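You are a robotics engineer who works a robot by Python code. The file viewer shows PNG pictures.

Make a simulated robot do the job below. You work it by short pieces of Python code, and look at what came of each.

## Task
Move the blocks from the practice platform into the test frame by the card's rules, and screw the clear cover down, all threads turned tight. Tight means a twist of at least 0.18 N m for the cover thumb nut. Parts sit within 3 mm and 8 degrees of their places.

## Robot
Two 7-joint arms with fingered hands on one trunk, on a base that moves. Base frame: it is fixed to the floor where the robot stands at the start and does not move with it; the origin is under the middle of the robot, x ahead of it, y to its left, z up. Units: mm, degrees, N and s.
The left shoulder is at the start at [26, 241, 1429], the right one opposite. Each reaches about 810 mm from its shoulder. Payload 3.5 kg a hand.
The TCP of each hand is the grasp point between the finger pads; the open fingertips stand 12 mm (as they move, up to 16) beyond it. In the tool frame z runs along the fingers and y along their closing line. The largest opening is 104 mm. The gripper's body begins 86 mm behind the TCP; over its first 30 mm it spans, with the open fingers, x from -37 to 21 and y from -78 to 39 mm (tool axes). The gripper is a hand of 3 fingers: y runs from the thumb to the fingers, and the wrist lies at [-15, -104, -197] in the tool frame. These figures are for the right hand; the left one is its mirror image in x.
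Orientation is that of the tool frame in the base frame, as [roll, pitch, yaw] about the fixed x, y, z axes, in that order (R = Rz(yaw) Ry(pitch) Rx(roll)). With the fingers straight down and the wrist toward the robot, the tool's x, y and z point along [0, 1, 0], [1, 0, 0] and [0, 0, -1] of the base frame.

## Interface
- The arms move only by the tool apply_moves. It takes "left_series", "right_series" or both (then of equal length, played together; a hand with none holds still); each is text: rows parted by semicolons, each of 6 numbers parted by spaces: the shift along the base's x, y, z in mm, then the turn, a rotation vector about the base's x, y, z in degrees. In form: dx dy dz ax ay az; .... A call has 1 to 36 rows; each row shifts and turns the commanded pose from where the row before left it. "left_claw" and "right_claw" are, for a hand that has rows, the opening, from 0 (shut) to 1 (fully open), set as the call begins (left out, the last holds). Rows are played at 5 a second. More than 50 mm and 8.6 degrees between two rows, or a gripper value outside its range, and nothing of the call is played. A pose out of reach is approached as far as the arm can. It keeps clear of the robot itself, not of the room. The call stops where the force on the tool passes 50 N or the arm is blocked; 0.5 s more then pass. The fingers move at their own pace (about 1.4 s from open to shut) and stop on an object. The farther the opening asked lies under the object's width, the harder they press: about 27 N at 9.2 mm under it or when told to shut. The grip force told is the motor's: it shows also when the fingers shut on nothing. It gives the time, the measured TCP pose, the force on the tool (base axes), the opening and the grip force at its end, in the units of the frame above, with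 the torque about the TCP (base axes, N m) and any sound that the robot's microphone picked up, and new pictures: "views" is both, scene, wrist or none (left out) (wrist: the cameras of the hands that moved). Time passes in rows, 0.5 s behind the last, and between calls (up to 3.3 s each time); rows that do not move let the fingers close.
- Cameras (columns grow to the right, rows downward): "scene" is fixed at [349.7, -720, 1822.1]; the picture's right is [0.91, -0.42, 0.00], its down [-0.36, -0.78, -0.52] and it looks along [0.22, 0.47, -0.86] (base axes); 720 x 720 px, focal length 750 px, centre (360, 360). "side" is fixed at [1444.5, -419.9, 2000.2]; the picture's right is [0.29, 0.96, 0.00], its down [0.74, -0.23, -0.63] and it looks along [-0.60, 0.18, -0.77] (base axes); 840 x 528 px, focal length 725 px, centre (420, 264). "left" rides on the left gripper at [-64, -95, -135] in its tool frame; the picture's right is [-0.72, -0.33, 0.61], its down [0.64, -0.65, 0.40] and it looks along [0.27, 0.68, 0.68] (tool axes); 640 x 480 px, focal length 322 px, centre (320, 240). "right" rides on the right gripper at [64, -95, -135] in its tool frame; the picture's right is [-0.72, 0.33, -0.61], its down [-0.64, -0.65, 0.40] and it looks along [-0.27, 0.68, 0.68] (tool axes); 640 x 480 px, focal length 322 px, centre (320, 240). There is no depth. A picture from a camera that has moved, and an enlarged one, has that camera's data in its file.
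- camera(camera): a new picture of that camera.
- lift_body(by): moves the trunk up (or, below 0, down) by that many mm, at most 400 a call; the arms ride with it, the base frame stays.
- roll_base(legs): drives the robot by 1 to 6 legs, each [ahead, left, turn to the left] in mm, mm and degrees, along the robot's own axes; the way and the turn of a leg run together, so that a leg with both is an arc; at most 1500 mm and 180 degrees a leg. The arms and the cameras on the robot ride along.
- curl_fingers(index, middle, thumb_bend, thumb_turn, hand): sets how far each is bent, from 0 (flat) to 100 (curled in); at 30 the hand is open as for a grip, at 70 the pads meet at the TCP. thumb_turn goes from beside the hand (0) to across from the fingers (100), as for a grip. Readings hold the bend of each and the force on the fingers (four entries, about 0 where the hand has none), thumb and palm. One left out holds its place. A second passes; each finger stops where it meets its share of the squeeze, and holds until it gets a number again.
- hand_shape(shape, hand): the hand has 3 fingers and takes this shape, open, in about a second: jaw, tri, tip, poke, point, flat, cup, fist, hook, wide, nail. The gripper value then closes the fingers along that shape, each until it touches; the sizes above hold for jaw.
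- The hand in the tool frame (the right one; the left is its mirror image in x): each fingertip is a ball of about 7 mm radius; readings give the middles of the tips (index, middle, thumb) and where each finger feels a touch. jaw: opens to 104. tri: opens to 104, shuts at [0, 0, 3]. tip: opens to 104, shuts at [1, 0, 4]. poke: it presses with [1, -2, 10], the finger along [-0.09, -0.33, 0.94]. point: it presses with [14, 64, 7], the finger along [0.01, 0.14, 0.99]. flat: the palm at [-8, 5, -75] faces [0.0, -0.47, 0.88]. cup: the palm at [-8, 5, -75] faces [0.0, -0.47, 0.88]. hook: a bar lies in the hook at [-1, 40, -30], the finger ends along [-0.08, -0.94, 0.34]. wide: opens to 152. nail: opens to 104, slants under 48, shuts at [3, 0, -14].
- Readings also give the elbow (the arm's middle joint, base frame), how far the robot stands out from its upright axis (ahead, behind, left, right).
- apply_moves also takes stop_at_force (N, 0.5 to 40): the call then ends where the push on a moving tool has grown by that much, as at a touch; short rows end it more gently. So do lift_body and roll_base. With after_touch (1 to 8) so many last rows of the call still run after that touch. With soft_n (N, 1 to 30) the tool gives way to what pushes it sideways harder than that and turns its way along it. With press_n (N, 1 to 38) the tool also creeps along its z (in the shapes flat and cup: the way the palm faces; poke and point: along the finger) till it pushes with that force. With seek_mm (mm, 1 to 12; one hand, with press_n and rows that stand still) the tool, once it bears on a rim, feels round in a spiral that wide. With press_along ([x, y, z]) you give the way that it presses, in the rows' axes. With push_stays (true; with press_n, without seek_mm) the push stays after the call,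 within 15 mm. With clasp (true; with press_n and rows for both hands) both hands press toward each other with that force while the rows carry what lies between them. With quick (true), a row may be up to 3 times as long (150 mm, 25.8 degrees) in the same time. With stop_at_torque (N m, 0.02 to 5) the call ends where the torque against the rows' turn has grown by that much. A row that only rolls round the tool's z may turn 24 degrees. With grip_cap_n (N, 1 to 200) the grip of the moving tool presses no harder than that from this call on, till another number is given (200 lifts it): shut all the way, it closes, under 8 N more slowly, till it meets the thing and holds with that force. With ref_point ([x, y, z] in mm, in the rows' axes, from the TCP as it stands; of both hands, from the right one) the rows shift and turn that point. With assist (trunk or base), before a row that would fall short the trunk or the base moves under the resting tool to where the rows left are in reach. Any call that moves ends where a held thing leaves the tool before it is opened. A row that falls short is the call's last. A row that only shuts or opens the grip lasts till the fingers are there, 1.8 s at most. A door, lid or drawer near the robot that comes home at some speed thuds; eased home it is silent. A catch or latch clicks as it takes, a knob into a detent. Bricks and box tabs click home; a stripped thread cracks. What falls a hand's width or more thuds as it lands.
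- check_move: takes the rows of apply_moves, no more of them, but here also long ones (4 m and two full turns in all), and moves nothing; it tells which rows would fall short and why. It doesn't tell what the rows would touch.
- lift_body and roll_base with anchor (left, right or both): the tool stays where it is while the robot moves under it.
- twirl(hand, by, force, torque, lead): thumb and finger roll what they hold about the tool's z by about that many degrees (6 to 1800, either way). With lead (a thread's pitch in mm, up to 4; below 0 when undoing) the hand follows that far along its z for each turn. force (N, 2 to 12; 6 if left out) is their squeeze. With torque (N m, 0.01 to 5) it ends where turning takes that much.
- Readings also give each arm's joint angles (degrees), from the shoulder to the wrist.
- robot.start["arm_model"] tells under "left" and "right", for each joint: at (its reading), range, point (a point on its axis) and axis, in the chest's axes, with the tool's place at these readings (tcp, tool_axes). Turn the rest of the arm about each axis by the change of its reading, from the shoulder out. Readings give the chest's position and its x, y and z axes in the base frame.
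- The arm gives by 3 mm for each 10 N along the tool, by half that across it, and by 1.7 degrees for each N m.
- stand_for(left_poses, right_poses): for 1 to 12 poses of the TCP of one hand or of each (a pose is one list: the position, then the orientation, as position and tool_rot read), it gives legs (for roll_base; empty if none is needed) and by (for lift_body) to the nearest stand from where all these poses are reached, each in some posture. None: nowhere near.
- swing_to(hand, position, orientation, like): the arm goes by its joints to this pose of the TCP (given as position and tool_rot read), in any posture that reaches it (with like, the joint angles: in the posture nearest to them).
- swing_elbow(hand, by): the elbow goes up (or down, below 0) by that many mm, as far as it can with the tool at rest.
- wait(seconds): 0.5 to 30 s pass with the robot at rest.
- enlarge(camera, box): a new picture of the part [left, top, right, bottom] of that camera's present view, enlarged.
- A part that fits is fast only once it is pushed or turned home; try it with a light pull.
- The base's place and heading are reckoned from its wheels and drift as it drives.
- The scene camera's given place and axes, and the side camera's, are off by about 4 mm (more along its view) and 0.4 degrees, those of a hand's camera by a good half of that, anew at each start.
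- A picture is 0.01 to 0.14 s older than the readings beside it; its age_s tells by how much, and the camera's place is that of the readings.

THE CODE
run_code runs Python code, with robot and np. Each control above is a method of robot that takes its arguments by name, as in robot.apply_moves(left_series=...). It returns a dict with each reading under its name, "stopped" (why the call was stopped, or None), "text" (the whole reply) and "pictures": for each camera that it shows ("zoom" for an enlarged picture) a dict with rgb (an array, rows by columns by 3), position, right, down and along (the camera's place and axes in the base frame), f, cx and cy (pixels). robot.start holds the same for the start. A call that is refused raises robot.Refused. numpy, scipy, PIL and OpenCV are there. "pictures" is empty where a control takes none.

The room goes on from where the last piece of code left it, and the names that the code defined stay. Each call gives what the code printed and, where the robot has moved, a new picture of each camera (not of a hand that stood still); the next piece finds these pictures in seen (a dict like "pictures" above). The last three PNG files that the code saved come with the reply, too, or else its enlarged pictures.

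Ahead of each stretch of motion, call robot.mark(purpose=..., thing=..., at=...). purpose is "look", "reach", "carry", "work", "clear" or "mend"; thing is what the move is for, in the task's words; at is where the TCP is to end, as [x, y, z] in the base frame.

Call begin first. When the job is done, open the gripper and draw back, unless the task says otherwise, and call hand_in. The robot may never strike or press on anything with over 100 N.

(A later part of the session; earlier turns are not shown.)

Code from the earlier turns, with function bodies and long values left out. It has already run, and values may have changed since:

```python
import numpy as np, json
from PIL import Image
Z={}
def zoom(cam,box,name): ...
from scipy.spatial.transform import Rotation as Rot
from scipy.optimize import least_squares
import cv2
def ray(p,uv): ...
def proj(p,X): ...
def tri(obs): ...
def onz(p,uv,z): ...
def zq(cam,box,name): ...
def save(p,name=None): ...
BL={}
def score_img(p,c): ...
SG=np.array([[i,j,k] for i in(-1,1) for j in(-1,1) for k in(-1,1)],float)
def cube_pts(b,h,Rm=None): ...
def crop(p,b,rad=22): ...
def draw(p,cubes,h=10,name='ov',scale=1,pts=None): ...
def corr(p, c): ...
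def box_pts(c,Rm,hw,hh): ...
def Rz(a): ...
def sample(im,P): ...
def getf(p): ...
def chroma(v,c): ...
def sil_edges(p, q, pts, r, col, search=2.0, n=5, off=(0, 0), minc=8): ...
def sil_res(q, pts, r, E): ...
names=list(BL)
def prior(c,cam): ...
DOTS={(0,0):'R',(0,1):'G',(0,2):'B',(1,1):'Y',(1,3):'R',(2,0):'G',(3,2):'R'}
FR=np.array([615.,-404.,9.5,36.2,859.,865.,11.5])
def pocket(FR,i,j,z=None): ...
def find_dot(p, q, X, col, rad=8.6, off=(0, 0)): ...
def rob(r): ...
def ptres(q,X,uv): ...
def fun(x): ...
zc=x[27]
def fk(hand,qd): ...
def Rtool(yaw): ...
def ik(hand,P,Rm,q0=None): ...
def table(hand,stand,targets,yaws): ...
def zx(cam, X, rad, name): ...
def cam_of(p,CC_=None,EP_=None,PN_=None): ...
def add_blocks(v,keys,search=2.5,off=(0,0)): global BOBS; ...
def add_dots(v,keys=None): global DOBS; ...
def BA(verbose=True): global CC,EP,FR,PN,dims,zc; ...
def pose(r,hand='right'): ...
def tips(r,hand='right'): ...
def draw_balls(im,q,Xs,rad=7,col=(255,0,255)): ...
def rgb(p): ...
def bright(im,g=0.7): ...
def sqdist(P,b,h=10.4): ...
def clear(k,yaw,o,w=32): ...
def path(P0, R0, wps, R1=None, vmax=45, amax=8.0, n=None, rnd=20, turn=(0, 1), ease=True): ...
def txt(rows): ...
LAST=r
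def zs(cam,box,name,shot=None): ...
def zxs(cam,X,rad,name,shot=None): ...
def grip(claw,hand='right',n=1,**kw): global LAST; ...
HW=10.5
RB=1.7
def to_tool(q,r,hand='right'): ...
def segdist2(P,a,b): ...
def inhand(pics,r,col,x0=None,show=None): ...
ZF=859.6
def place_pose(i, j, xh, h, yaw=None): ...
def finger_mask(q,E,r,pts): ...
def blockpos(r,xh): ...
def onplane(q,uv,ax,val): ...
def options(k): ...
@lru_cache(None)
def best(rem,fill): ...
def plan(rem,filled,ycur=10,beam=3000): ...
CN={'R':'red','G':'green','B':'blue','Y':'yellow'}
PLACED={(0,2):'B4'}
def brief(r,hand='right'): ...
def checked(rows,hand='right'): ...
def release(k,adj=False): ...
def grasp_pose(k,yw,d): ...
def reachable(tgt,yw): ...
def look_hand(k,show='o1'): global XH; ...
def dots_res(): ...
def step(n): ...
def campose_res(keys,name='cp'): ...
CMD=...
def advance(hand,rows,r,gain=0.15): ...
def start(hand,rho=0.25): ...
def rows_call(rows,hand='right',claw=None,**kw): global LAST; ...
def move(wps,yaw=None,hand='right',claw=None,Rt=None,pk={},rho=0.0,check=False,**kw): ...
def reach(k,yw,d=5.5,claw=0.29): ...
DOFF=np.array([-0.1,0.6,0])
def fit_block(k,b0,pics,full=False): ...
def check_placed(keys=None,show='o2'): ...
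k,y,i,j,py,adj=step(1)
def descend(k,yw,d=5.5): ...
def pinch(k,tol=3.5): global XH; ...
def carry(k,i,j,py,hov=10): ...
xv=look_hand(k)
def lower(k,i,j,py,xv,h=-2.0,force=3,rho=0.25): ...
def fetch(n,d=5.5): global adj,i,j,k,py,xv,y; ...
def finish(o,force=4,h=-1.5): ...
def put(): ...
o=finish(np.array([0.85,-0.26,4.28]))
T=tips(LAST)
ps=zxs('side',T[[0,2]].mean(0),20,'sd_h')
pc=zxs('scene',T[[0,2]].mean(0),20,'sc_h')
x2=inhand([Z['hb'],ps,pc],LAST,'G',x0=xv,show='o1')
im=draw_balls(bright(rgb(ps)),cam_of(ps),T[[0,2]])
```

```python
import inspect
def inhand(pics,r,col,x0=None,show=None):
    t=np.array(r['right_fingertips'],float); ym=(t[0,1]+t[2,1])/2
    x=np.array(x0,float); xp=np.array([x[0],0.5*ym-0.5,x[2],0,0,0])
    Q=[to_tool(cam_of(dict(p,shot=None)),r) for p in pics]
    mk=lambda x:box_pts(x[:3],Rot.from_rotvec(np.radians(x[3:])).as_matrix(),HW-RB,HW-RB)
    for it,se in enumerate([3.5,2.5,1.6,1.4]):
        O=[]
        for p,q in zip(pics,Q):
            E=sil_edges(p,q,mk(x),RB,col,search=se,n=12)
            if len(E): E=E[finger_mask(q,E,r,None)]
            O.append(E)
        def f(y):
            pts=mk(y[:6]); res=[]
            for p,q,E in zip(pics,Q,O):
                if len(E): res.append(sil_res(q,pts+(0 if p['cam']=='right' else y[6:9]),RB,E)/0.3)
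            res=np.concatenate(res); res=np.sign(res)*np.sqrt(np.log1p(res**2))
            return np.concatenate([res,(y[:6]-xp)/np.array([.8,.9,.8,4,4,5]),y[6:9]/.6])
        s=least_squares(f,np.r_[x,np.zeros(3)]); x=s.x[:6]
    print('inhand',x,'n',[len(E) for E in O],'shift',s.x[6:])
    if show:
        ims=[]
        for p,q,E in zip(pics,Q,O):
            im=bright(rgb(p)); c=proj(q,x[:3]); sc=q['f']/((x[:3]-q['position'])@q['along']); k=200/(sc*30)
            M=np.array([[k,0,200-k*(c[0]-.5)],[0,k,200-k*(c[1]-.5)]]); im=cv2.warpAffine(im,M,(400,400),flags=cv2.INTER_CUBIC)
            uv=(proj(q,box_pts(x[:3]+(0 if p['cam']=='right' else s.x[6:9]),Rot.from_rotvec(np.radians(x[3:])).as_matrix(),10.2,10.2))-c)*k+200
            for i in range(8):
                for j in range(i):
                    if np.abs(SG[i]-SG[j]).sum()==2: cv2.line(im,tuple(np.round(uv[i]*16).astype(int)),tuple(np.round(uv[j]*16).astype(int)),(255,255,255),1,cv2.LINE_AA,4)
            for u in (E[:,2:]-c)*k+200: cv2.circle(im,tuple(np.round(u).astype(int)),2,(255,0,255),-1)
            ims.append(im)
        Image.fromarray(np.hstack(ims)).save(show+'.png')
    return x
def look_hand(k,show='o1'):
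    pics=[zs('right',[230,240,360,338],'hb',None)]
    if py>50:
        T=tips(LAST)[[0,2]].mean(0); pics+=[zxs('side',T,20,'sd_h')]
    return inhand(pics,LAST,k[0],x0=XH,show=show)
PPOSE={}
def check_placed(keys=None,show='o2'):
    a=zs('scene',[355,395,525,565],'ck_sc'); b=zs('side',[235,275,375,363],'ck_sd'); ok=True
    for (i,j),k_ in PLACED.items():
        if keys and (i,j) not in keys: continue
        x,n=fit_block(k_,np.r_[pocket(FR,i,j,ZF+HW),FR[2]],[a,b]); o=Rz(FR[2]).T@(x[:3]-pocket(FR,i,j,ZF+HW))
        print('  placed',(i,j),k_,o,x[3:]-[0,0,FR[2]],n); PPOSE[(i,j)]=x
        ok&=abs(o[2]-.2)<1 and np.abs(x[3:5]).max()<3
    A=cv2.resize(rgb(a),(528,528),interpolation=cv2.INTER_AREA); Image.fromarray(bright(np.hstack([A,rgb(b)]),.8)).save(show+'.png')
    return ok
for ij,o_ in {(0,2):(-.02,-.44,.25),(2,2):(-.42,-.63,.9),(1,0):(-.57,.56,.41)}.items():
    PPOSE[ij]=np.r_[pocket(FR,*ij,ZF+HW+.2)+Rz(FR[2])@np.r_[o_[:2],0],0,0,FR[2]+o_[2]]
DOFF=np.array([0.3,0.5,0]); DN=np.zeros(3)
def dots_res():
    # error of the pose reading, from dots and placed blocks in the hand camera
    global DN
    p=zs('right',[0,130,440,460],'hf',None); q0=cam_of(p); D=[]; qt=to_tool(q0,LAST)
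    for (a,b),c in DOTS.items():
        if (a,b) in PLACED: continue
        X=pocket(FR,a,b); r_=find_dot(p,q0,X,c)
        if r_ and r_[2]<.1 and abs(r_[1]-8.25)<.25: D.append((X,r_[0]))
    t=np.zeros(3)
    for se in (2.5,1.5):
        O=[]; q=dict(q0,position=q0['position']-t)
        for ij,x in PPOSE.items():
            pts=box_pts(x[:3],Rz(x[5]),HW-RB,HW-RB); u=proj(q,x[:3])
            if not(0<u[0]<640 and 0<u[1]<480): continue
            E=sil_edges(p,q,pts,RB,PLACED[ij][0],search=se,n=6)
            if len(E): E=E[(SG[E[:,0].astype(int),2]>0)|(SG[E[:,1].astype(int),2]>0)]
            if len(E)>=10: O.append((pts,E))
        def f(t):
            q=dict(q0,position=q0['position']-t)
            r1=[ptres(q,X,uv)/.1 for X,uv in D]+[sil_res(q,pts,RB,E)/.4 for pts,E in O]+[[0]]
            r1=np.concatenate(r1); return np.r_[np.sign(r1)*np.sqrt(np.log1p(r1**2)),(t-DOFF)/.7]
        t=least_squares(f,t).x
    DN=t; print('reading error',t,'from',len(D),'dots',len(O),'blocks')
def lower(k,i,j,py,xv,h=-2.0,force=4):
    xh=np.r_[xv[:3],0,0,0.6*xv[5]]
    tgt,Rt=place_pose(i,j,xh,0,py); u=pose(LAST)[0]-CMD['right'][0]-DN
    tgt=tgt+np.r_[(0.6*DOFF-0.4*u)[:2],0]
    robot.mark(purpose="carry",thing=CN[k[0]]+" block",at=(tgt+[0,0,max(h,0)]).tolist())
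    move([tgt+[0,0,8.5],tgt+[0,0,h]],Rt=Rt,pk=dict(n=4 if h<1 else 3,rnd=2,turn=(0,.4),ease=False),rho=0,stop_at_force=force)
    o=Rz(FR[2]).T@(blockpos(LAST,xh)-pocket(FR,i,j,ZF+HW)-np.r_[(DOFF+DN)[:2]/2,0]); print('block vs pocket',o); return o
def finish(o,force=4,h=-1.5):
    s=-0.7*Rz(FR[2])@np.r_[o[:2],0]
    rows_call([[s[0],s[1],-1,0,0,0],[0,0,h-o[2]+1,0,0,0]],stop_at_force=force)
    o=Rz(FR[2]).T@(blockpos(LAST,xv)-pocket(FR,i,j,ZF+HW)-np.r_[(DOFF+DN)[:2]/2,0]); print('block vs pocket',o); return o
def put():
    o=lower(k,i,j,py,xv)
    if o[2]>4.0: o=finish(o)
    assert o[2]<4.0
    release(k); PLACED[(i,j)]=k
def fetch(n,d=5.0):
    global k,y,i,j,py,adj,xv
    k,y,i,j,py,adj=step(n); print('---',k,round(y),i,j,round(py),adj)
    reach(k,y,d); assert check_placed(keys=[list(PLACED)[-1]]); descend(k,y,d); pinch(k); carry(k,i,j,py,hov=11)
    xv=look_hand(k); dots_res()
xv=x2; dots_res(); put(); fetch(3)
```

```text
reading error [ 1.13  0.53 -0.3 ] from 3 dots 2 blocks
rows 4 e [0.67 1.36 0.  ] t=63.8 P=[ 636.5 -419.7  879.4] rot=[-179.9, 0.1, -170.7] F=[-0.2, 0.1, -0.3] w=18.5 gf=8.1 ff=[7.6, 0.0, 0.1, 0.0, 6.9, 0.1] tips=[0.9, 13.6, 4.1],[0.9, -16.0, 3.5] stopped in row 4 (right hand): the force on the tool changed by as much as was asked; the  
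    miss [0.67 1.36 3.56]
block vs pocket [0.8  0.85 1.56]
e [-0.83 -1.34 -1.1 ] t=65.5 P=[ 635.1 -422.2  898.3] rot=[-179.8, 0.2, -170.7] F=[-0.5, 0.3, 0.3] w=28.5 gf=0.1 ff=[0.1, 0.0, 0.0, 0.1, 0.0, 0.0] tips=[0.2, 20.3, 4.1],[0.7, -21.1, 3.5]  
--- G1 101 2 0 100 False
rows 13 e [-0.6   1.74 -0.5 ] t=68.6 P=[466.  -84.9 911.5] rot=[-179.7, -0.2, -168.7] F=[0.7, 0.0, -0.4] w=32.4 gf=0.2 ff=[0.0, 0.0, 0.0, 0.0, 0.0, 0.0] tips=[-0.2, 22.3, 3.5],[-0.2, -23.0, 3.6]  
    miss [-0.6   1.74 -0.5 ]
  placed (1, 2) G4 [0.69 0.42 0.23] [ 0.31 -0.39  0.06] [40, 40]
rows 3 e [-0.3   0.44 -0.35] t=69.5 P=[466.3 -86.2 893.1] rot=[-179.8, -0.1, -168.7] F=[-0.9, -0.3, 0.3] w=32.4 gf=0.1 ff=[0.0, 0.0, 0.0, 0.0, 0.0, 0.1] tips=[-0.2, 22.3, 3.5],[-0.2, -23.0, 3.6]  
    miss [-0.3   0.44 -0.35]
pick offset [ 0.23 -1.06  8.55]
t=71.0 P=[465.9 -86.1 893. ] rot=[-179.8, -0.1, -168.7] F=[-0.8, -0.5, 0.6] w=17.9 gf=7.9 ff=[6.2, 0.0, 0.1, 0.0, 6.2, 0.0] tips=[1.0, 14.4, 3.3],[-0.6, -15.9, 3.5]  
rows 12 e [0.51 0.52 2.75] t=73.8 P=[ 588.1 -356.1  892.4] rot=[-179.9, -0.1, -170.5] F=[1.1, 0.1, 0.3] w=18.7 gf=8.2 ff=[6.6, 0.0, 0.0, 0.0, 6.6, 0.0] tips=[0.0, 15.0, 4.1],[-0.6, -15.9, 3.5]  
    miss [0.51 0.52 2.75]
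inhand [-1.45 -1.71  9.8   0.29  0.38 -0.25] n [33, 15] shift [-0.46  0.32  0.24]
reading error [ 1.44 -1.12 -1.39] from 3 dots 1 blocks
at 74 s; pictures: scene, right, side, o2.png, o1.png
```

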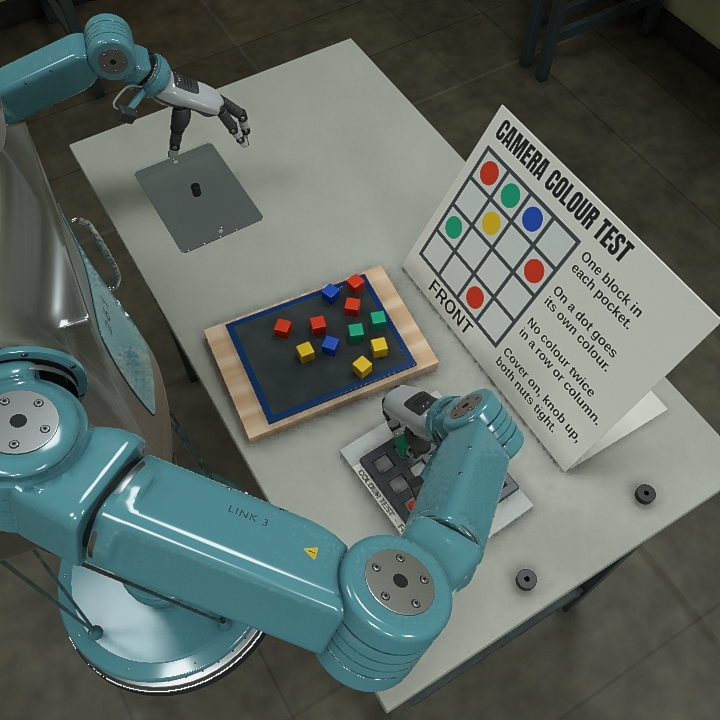

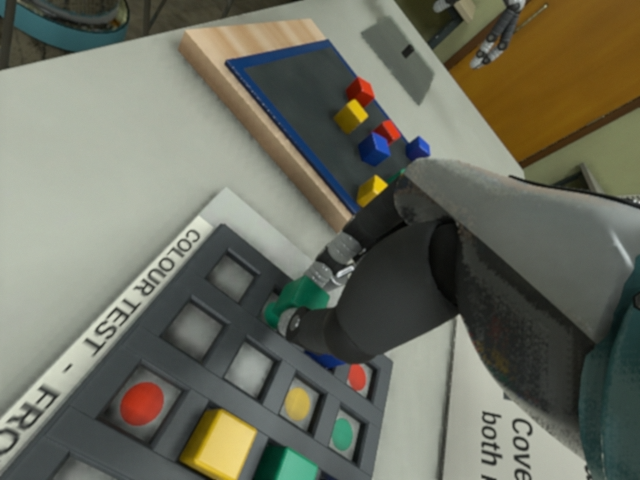

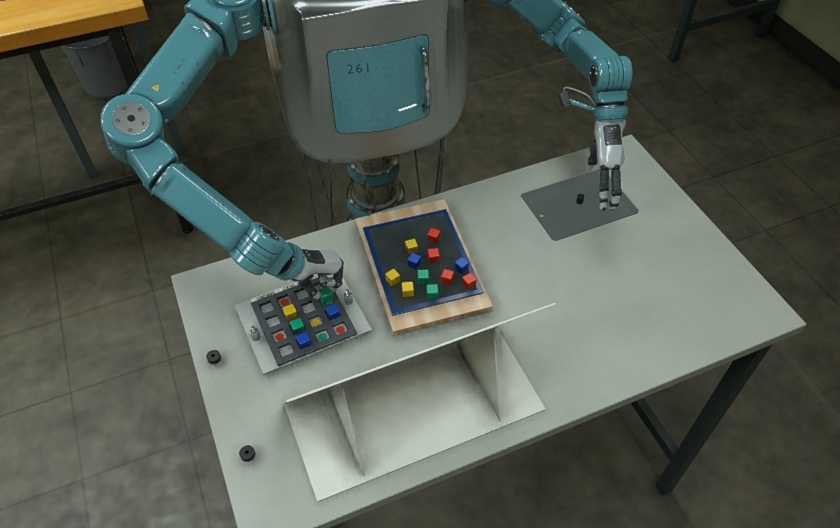

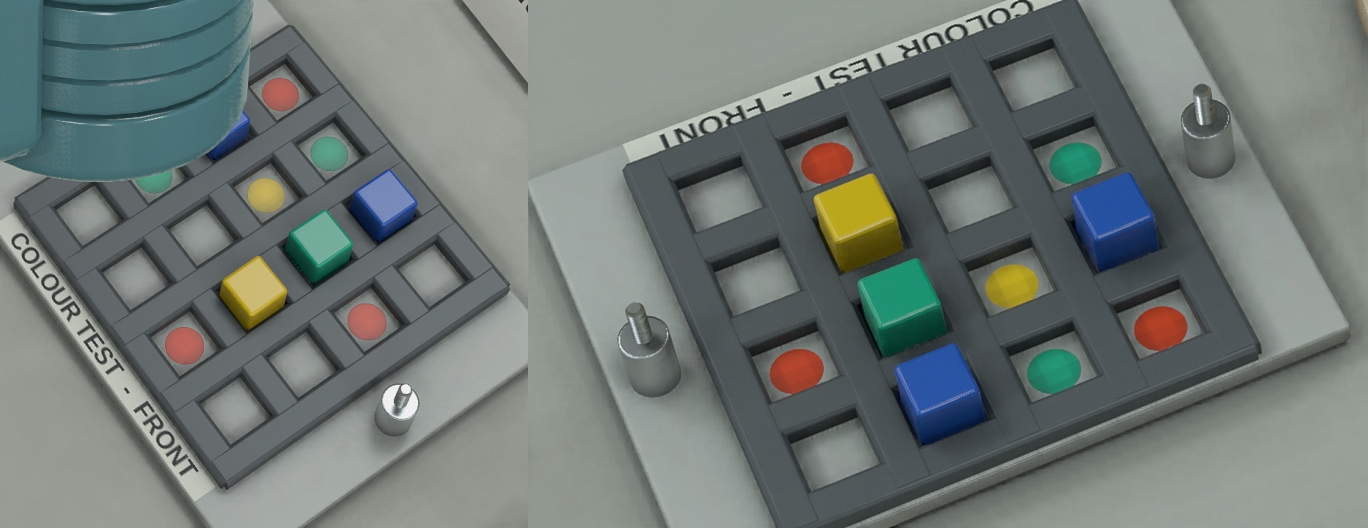

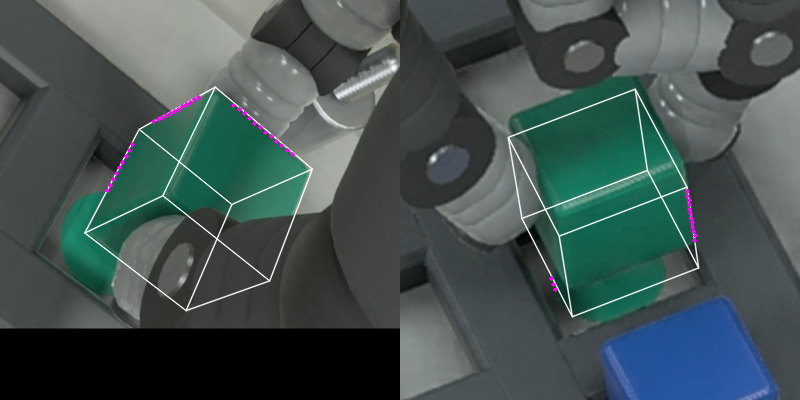

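```python
def inhand(pics,r,col,x0=None,show=None):
    t=np.array(r['right_fingertips'],float); ym=(t[0,1]+t[2,1])/2
    x=np.array(x0,float); xp=np.array([x[0],0.5*ym-0.7,x[2],0,0,0])
    Q=[]
    for p in pics:
        q=cam_of(dict(p,shot=None))
        if p['cam']!='right': q['position']=q['position']+DN
        Q.append(to_tool(q,r))
    mk=lambda x:box_pts(x[:3],Rot.from_rotvec(np.radians(x[3:])).as_matrix(),HW-RB,HW-RB)
    for it,se in enumerate([3.5,2.5,1.6,1.4]):
        O=[]
        for p,q in zip(pics,Q):
            E=sil_edges(p,q,mk(x),RB,col,search=se,n=12)
            if len(E): E=E[finger_mask(q,E,r,None)]
            O.append(E)
        def f(y):
            pts=mk(y[:6]); res=[]
            for p,q,E in zip(pics,Q,O):
                if len(E): res.append(sil_res(q,pts+(0 if p['cam']=='right' else y[6:9]),RB,E)/0.3)
            res=np.concatenate(res); res=np.sign(res)*np.sqrt(np.log1p(res**2))
            return np.concatenate([res,(y[:6]-xp)/np.array([1.,.9,.8,4,4,5]),y[6:9]/.35])
        s=least_squares(f,np.r_[x,np.zeros(3)]); x=s.x[:6]
    print('inhand',x,'n',[len(E) for E in O],'shift',s.x[6:])
    if show:
        ims=[]
        for p,q,E in zip(pics,Q,O):
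            im=bright(rgb(p)); c=proj(q,x[:3]); sc=q['f']/((x[:3]-q['position'])@q['along']); k=200/(sc*30)
            M=np.array([[k,0,200-k*(c[0]-.5)],[0,k,200-k*(c[1]-.5)]]); im=cv2.warpAffine(im,M,(400,400),flags=cv2.INTER_CUBIC)
            uv=(proj(q,box_pts(x[:3]+(0 if p['cam']=='right' else s.x[6:9]),Rot.from_rotvec(np.radians(x[3:])).as_matrix(),10.2,10.2))-c)*k+200
            for i in range(8):
                for j in range(i):
                    if np.abs(SG[i]-SG[j]).sum()==2: cv2.line(im,tuple(np.round(uv[i]*16).astype(int)),tuple(np.round(uv[j]*16).astype(int)),(255,255,255),1,cv2.LINE_AA,4)
            for u in (E[:,2:]-c)*k+200: cv2.circle(im,tuple(np.round(u).astype(int)),2,(255,0,255),-1)
            ims.append(im)
        Image.fromarray(np.hstack(ims)).save(show+'.png')
    return x
def look_hand(k,show='o1'):
    dots_res()
    pics=[zs('right',[230,240,360,338],'hb',None)]
    if py>50:
        T=tips(LAST)[[0,2]].mean(0); pics+=[zxs('side',T,20,'sd_h'),zxs('scene',T,20,'sc_h')]
    x=inhand(pics,LAST,k[0],x0=XH,show=show)
    print('hover vs pocket',Rz(FR[2]).T@(blockpos(LAST,x)-DN-pocket(FR,i,j,ZF+HW))); return x
xv=look_hand(k)
```

```text
reading error [ 1.45 -1.13 -1.4 ] from 3 dots 1 blocks
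inhand [-1.12 -2.18  9.15 -0.9  -0.01  0.52] n [33, 35, 18] shift [ 0.16  0.15 -0.04]
hover vs pocket [ 1.06  0.83 14.55]
at 74 s; pictures: o1.png
```

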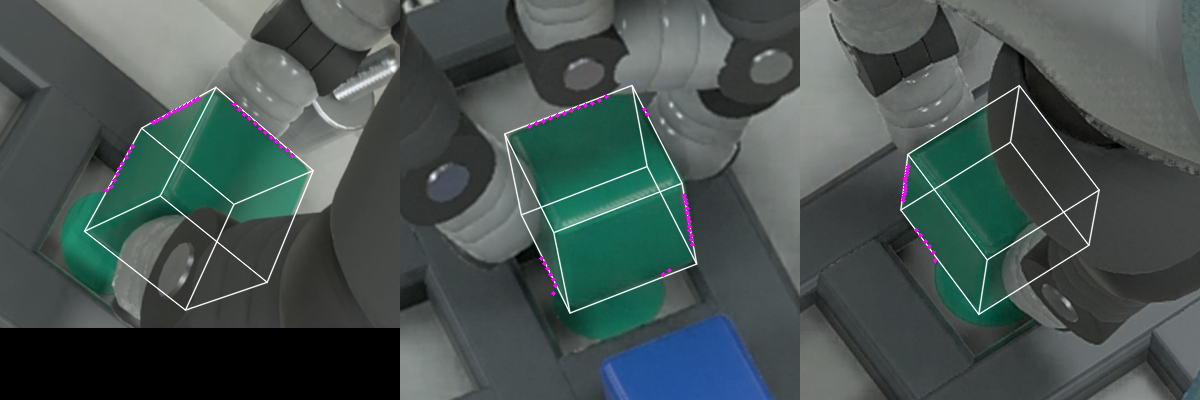

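```python
def fetch(n,d=5.5):
    global k,y,i,j,py,adj,xv
    k,y,i,j,py,adj=step(n); print('---',k,round(y),i,j,round(py),adj)
    reach(k,y,d); assert check_placed(keys=[list(PLACED)[-1]]); descend(k,y,d); pinch(k); carry(k,i,j,py,hov=11)
    xv=look_hand(k)
put(); fetch(4)
```

```text
rows 4 e [-0.2  -0.17  0.  ] t=75.7 P=[ 586.1 -356.5  878.2] rot=[-179.8, 0.0, -170.1] F=[0.1, 0.0, 0.4] w=18.8 gf=7.4 ff=[6.7, 0.0, 0.0, 0.0, 7.5, 0.0] tips=[-0.1, 14.4, 3.3],[-0.6, -15.9, 3.5] stopped in row 4 (right hand): the force on the tool changed by as much as was asked; the  
    miss [-0.2  -0.17  0.95]
block vs pocket [-0.52 -0.13 -1.05]
e [-0.37 -0.85  2.  ] t=77.5 P=[ 585.9 -357.2  900.2] rot=[-179.8, 0.0, -170.1] F=[-0.3, 0.0, 0.5] w=28.1 gf=0.0 ff=[0.0, 0.1, 0.0, 0.0, 0.1, 0.0] tips=[0.5, 19.5, 4.2],[0.0, -21.3, 3.0]  
--- R2 106 0 0 100 False
rows 10 e [-0.29  0.64 -1.8 ] t=80.0 P=[637.8 -80.2 910.2] rot=[179.8, 0.2, -164.3] F=[-0.2, 0.3, 0.3] w=32.4 gf=0.0 ff=[0.1, 0.0, 0.1, 0.1, 0.0, 0.0] tips=[-0.3, 22.8, 3.4],[0.2, -23.0, 2.9]  
    miss [-0.29  0.64 -1.8 ]
  placed (2, 0) G1 [0.16 0.56 0.11] [0.29 0.09 0.37] [40, 40]
rows 3 e [ 0.01 -0.46 -0.85] t=81.0 P=[638.1 -81.3 892.1] rot=[179.8, 0.2, -164.3] F=[1.0, -0.3, 0.6] w=32.4 gf=0.0 ff=[0.0, 0.1, 0.1, 0.0, 0.1, 0.0] tips=[-0.3, 22.8, 3.4],[0.2, -23.0, 2.9]  
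    miss [ 0.01 -0.46 -0.85]
pick offset [ 0.37 -0.18  7.55]
t=82.5 P=[638.3 -81.6 892.3] rot=[180.0, 0.4, -164.3] F=[-0.6, -0.3, 0.1] w=17.2 gf=8.1 ff=[6.3, 0.0, 0.0, 0.0, 6.4, 0.0] tips=[-0.2, 15.5, 3.8],[-0.4, -15.9, 4.1]  
rows 11 e [-1.43 -0.07 -1.65] t=85.2 P=[ 657.5 -344.6  887. ] rot=[-179.9, -0.1, -170.2] F=[-0.7, 0.0, -0.7] w=17.1 gf=8.2 ff=[6.3, 0.1, 0.0, 0.0, 6.4, 0.1] tips=[-0.2, 15.5, 3.8],[-0.4, -15.9, 4.1]  
    miss [-1.43 -0.07 -1.65]
reading error [ 2.53 -1.42 -0.29] from 2 dots 5 blocks
inhand [-3.93 -2.5   8.04  0.81 -0.03  0.87] n [31, 27, 23] shift [-0.12  0.01  0.03]
hover vs pocket [0.99 0.73 9.14]
at 85 s; pictures: scene, right, side, o2.png, o1.png
```

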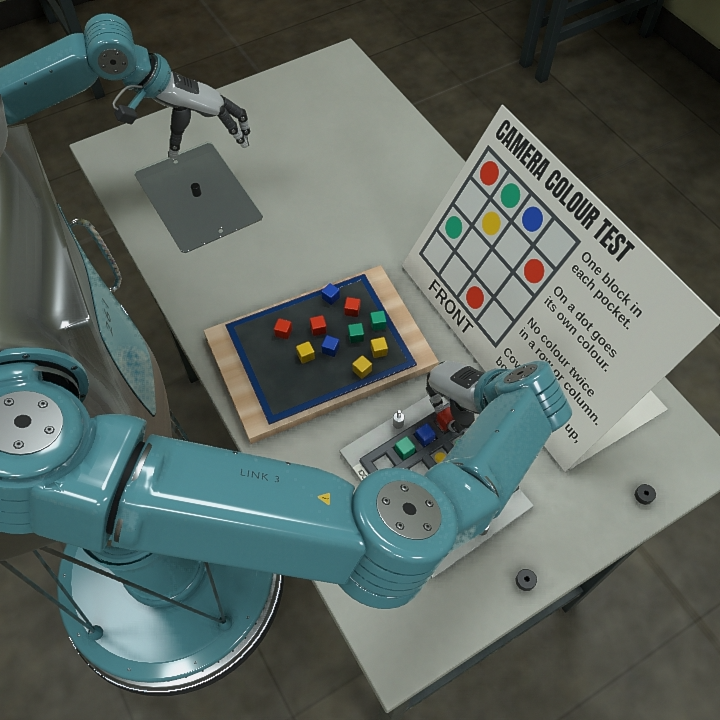

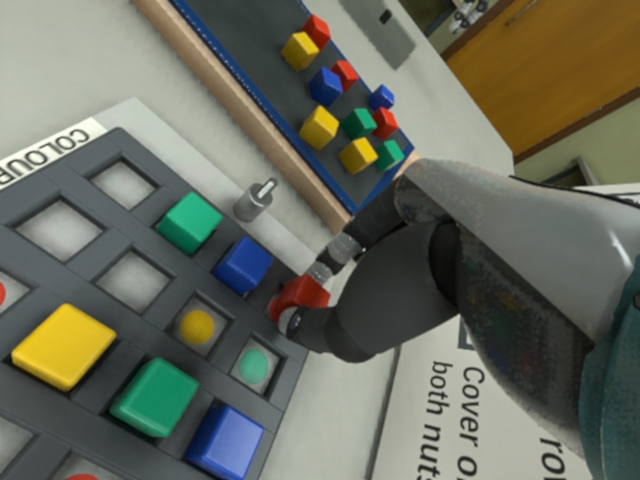

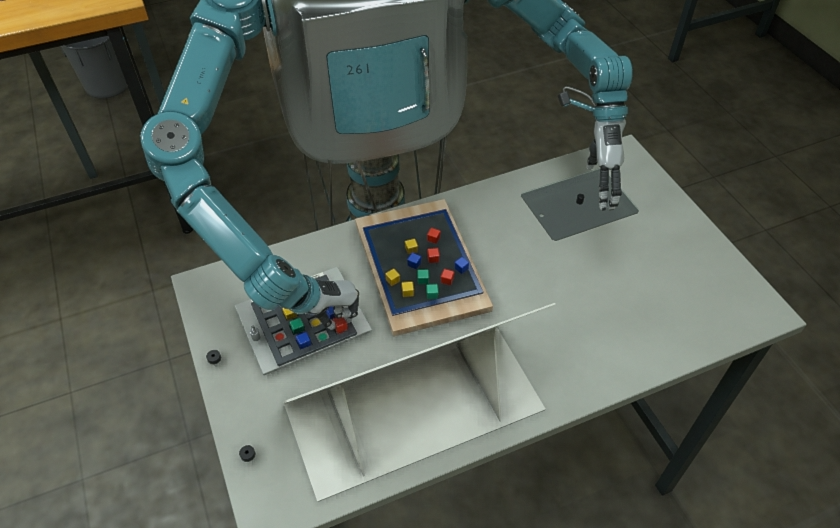

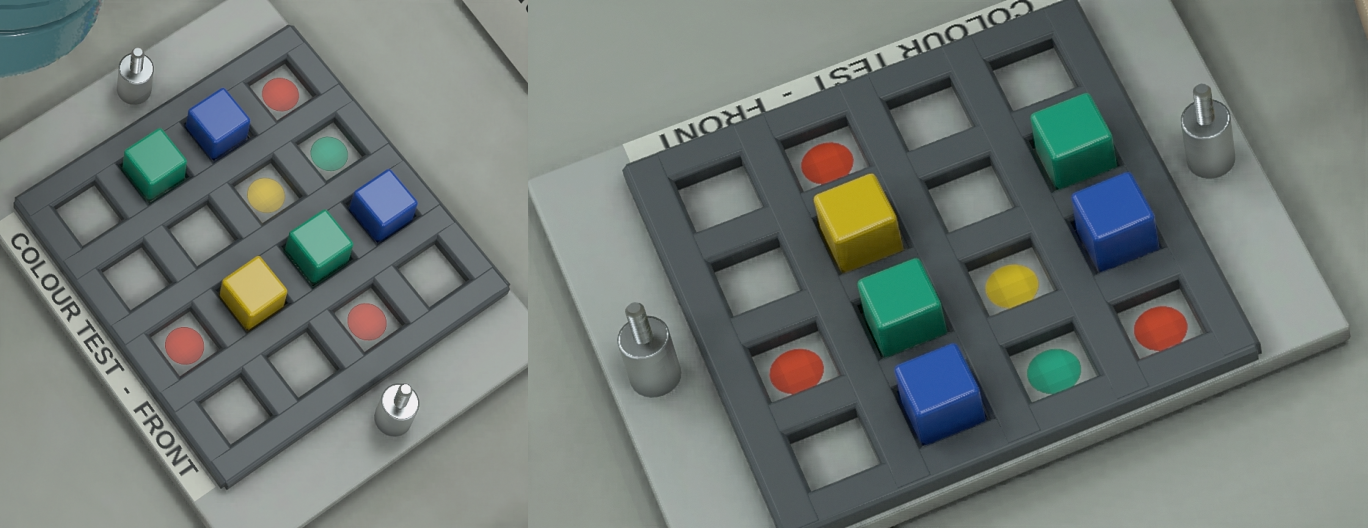

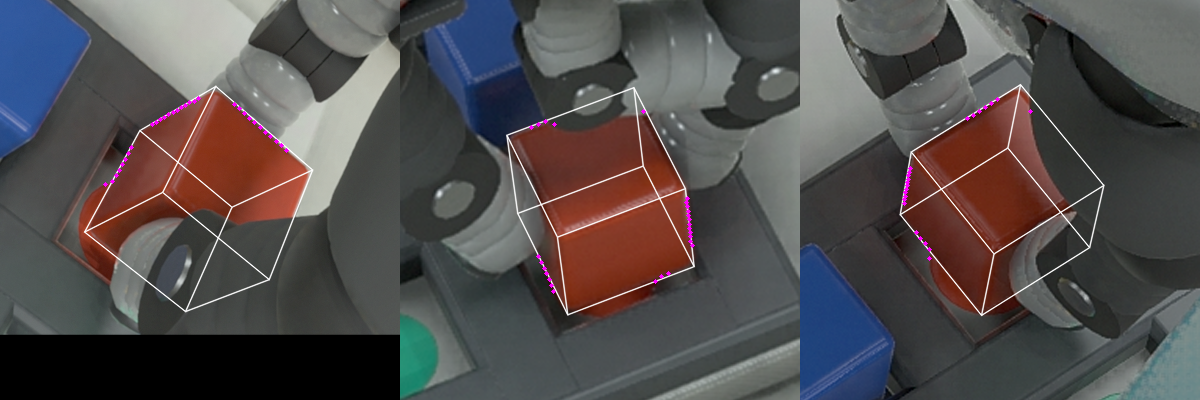

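```python
def lower(k,i,j,py,xv,h=-2.0,force=4):
    xh=np.r_[xv[:3],0,0,0.6*xv[5]]
    tgt,Rt=place_pose(i,j,xh,0,py); e=pose(LAST)[0]-CMD['right'][0]; d=0.85*DN+0.15*DOFF
    tgt=tgt+np.r_[(d-0.25*e)[:2],0.7*DN[2]]
    robot.mark(purpose="carry",thing=CN[k[0]]+" block",at=(tgt+[0,0,max(h,0)]).tolist())
    z0=CMD['right'][0][2]
    move([np.r_[tgt[:2],min(tgt[2]+8.5,z0-.5)],tgt+[0,0,h]],Rt=Rt,pk=dict(n=4 if h<1 else 3,rnd=2,turn=(0,.4),ease=False),rho=0,stop_at_force=force)
    o=Rz(FR[2]).T@(blockpos(LAST,xh)-pocket(FR,i,j,ZF+HW)-d); print('block vs pocket',o); return o
def finish(o,force=4,h=-1.5):
    s=-0.7*Rz(FR[2])@np.r_[o[:2],0]
    rows_call([[s[0],s[1],-1,0,0,0],[0,0,h-o[2]+1,0,0,0]],stop_at_force=force)
    o=Rz(FR[2]).T@(blockpos(LAST,xv)-pocket(FR,i,j,ZF+HW)-DN); print('block vs pocket',o); return o
DP=np.zeros(3)
def pick_err(k):
    global DP
    p=zs('right',[110,100,450,440],'pf',None); q0=cam_of(p); t=np.zeros(3)
    rem=[m for m in names if m not in PLACED.values()]
    for se in (5,3,1.5):
        q=dict(q0,position=q0['position']-t); qt=to_tool(q0,LAST); O=[]
        for m in rem:
            b=BL[m]; pts=box_pts(np.r_[b[:2],zc],Rz(b[3]),HW-RB,HW-RB); u=proj(q,pts.mean(0))
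            if not(0<u[0]<640 and 0<u[1]<480): continue
            E=sil_edges(p,q,pts,RB,m[0],search=se,n=10 if m==k else 4)
            if len(E): E=E[finger_mask(qt,E,LAST,None)]
            if len(E)>=8: O.append((m,pts,E))
        def f(t):
            q=dict(q0,position=q0['position']-t)
            r1=np.concatenate([sil_res(q,pts,RB,E)/(.3 if se<4 else .8) for m,pts,E in O]+[[0]])
            return np.r_[np.sign(r1)*np.sqrt(np.log1p(r1**2)),t/np.array([2,2,.8])]
        s=least_squares(f,t); t=s.x
    DP=t; print('pick reading error',t,[(m,len(E)) for m,_,E in O],'med',round(np.median(np.abs(s.fun)),2))
def descend(k,yw,d=5.5):
    tgt=grasp_pose(k,yw,d)+0.85*DP; move([tgt],yw,pk=dict(n=3),rho=0); assert LAST['stopped'] is None
def pinch(k,tol=3.5):
    global XH
    P,R_=pose(LAST); xh=np.r_[R_.T@(np.r_[BL[k][:2],zc]+0.9*DP-P),0,0,0]; print('pick offset',xh[:3])
    assert abs(xh[0]-.45)<tol and 5.0<xh[2]<11.5
    xh[1]=-1.2; XH=xh
    grip(0.0,grip_cap_n=8)
    assert 14<LAST['right_gripper_width']<22 and LAST['right_finger_force']>5
def fetch(n,d=5.5):
    global k,y,i,j,py,adj,xv,DOFF
    k,y,i,j,py,adj=step(n); print('---',k,round(y),i,j,round(py),adj)
    DOFF=np.array([1.4,-.7,-.4]) if py>50 else np.array([.2,.5,0])
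    reach(k,y,d); assert check_placed(keys=[list(PLACED)[-1]]); pick_err(k); descend(k,y,d); pinch(k); carry(k,i,j,py,hov=12)
    xv=look_hand(k)
DOFF=np.array([1.4,-.7,-.4])
put(); fetch(5)
```

```text
rows 4 e [ 1.34 -0.79  0.  ] t=86.8 P=[ 658.1 -346.2  880.5] rot=[-179.9, -0.1, -170.2] F=[-0.1, -0.2, 0.5] w=17.4 gf=7.7 ff=[7.0, 0.0, 0.0, 0.1, 6.5, 0.0] tips=[-0.3, 15.5, 4.4],[-0.4, -15.9, 4.1] stopped in row 4 (right hand): the force on the tool changed by as much as was asked; the  
    miss [ 1.34 -0.79  4.56]
block vs pocket [ 1.46 -1.08  2.66]
e [-0.76 -0.97 -1.3 ] t=88.5 P=[ 656.2 -346.5  899.2] rot=[-179.9, -0.1, -170.2] F=[0.1, 0.3, -0.2] w=27.2 gf=0.1 ff=[0.1, 0.0, 0.1, 0.0, 0.0, 0.1] tips=[-0.8, 21.0, 4.1],[0.8, -20.8, 2.9]  
--- Y3 109 3 0 100 False
rows 6 e [-0.06 -0.81 -0.4 ] t=90.1 P=[ 584.9 -222.   911.6] rot=[-179.8, 0.2, -161.0] F=[0.2, 0.9, -0.2] w=29.5 gf=0.1 ff=[0.1, 0.0, 0.1, 0.0, 0.0, 0.0] tips=[0.9, 22.1, 3.4],[-0.3, -22.9, 3.2]  
    miss [-0.06 -0.81 -0.4 ]
  placed (0, 0) R2 [ 1.65 -1.1   2.95] [-0.62 -2.95 -0.02] [7, 40]
Traceback (most recent call last):
  File "code46", line 49, in <module>
    put(); fetch(5)
           ~~~~~^^^
  File "code46", line 46, in fetch
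    reach(k,y,d); assert check_placed(keys=[list(PLACED)[-1]]); pick_err(k); descend(k,y,d); pinch(k); carry(k,i,j,py,hov=12)
                         ~~~~~~~~~~~~^^^^^^^^^^^^^^^^^^^^^^^^^
AssertionError
at 90 s; pictures: scene, right, side, o2.png
```

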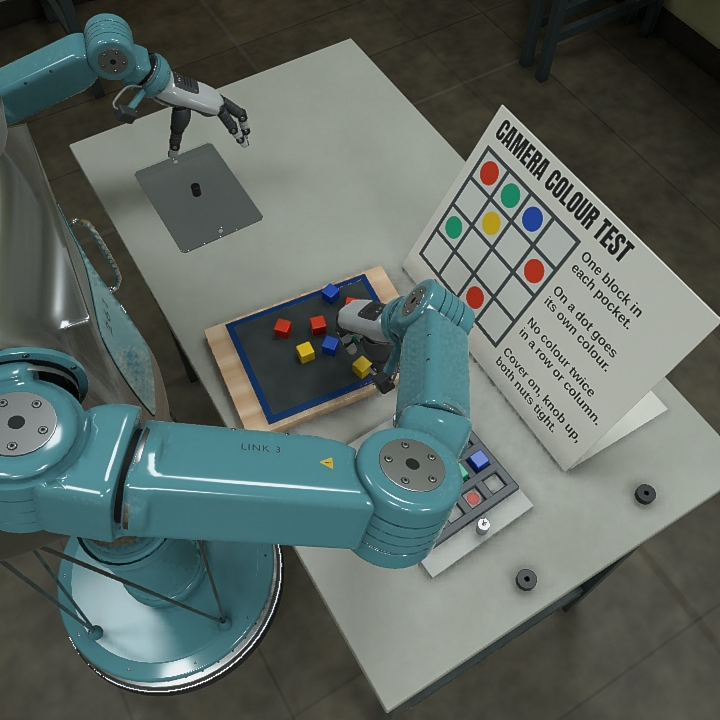

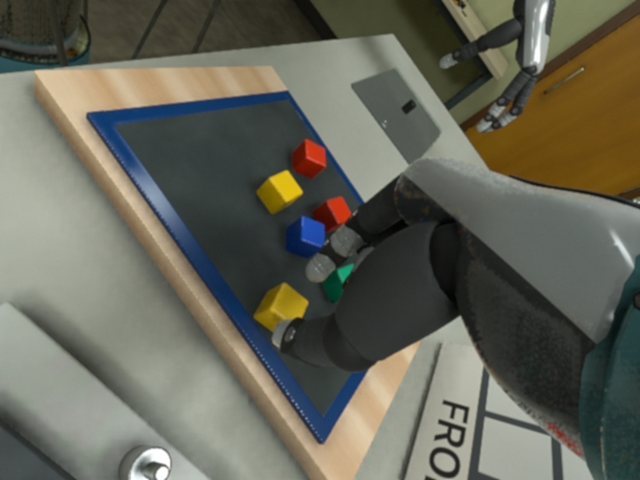

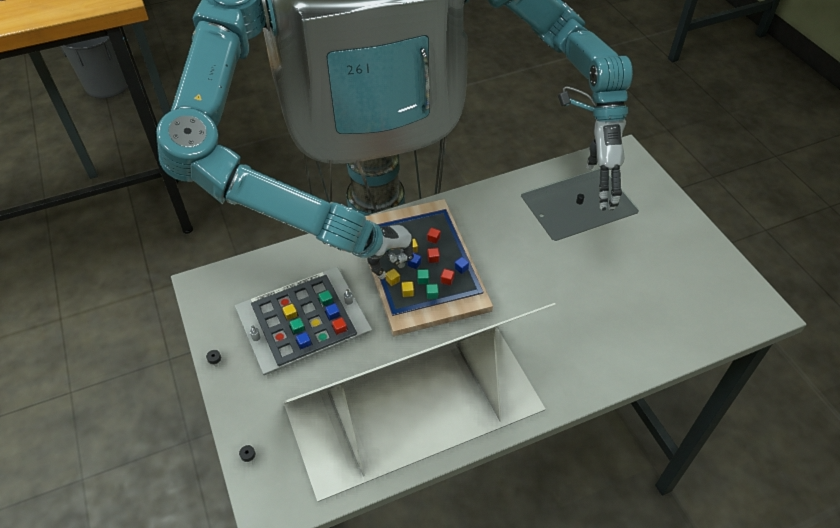

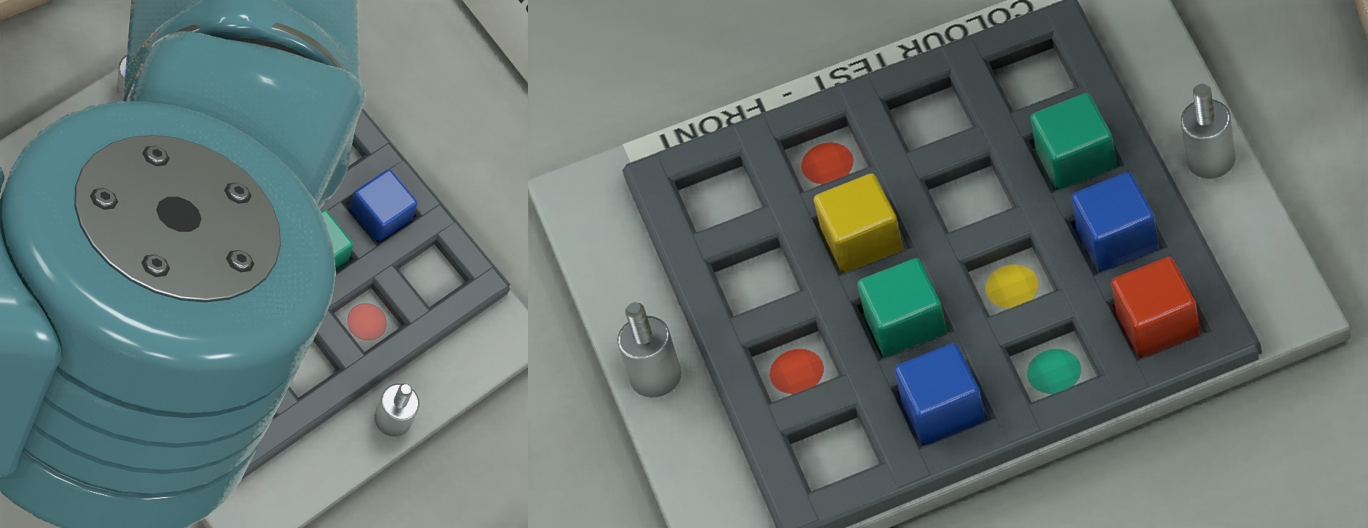

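```python
def fit_block(k,b0,pics):
    Q=[cam_of(p) for p in pics]; xp=np.r_[b0[:3],0,0,b0[3]]
    mk=lambda x:box_pts(x[:3],Rz(x[5])@Rot.from_rotvec(np.radians([x[3],x[4],0])).as_matrix(),HW-RB,HW-RB)
    x=xp.copy()
    for se in (3,2,1.5):
        O=[]
        for p,q in zip(pics,Q):
            pts=mk(x); E=sil_edges(p,q,pts,RB,k[0],search=se,n=10)
            if len(E): E=E[(SG[E[:,0].astype(int),2]>0)|(SG[E[:,1].astype(int),2]>0)]
            O.append(E if len(E)>=22 else E[:0])
        two=sum(len(E)>0 for E in O)>1
        def f(x):
            pts=mk(x); res=np.concatenate([sil_res(q,pts,RB,E) for q,E in zip(Q,O) if len(E)]+[[0]])/.3
            return np.r_[np.sign(res)*np.sqrt(np.log1p(res**2)),(x-xp)/np.array([3,3,3 if two else .2,6,6,6])]
        x=least_squares(f,x).x
    return x,[len(E) for E in O]
def check_placed(keys=None,show='o2'):
    a=zs('scene',[355,395,525,565],'ck_sc'); b=zs('side',[235,275,375,363],'ck_sd'); ok=True
    for (i,j),k_ in PLACED.items():
        if keys and (i,j) not in keys: continue
        x,n=fit_block(k_,np.r_[pocket(FR,i,j,ZF+HW+.2),FR[2]],[a,b]); o=Rz(FR[2]).T@(x[:3]-pocket(FR,i,j,ZF+HW))
        print('  placed',(i,j),k_,o,x[3:]-[0,0,FR[2]],n)
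        if sum(n): PPOSE[(i,j)]=x
        ok&=abs(o[2]-.2)<1 and np.abs(x[3:5]).max()<3 and np.abs(o[:2]).max()<1.4
    A=cv2.resize(rgb(a),(528,528),interpolation=cv2.INTER_AREA); Image.fromarray(bright(np.hstack([A,rgb(b)]),.8)).save(show+'.png')
    return ok
assert check_placed()
pick_err(k); descend(k,y); pinch(k); carry(k,i,j,py,hov=12); xv=look_hand(k)
```

```text
placed (0, 2) B4 [-0.02 -0.45  0.28] [ 0.02 -0.28  0.25] [40, 40]
  placed (2, 2) Y4 [-0.49 -0.6   0.2 ] [-0.01  0.67  0.87] [0, 40]
  placed (1, 0) B1 [-0.62  0.57  0.2 ] [0.28 0.84 0.34] [0, 40]
  placed (1, 2) G4 [0.63 0.46 0.2 ] [ 0.33  0.55 -0.14] [0, 40]
  placed (2, 0) G1 [0.18 0.54 0.2 ] [0.53 1.03 0.21] [0, 40]
  placed (0, 0) R2 [-0.43 -0.5   0.2 ] [-0.02  0.79  0.05] [0, 40]
pick reading error [ 1.21 -0.35 -1.8 ] [('R1', 24), ('R4', 20), ('G3', 13), ('B3', 23), ('Y1', 23), ('Y3', 38)] med 0.27
rows 3 e [ 2.51 -0.51 -0.72] t=91.1 P=[ 588.5 -222.   890.7] rot=[-179.8, 0.2, -161.0] F=[0.8, 0.6, 0.1] w=29.5 gf=0.0 ff=[0.1, 0.1, 0.0, 0.1, 0.0, 0.0] tips=[0.9, 22.1, 3.4],[-0.3, -22.9, 3.2]  
    miss [ 2.51 -0.51 -0.72]
pick offset [2.63 0.69 7.76]
t=92.4 P=[ 588.4 -222.2  890.7] rot=[-179.8, 0.2, -161.0] F=[-0.2, -0.8, -0.3] w=18.0 gf=8.3 ff=[7.2, 0.1, 0.0, 0.1, 7.1, 0.0] tips=[0.1, 15.5, 3.7],[-0.2, -16.0, 3.1]  
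rows 7 e [-0.39 -0.54 -0.16] t=94.3 P=[ 555.  -363.6  889.3] rot=[-180.0, -0.2, -170.2] F=[0.1, 0.3, 0.3] w=17.8 gf=8.1 ff=[7.0, 0.1, 0.1, 0.1, 7.0, 0.0] tips=[0.1, 15.5, 3.7],[0.7, -14.1, 3.0]  
    miss [-0.39 -0.54 -0.16]
reading error [1.75 0.1  0.39] from 2 dots 2 blocks
inhand [ 1.29 -0.06  6.51 -1.35 -0.03  0.3 ] n [38, 30, 26] shift [ 0.   -0.08 -0.16]
hover vs pocket [ 0.37 -0.06 12.31]
at 94 s; pictures: scene, right, side, o2.png, o1.png
```

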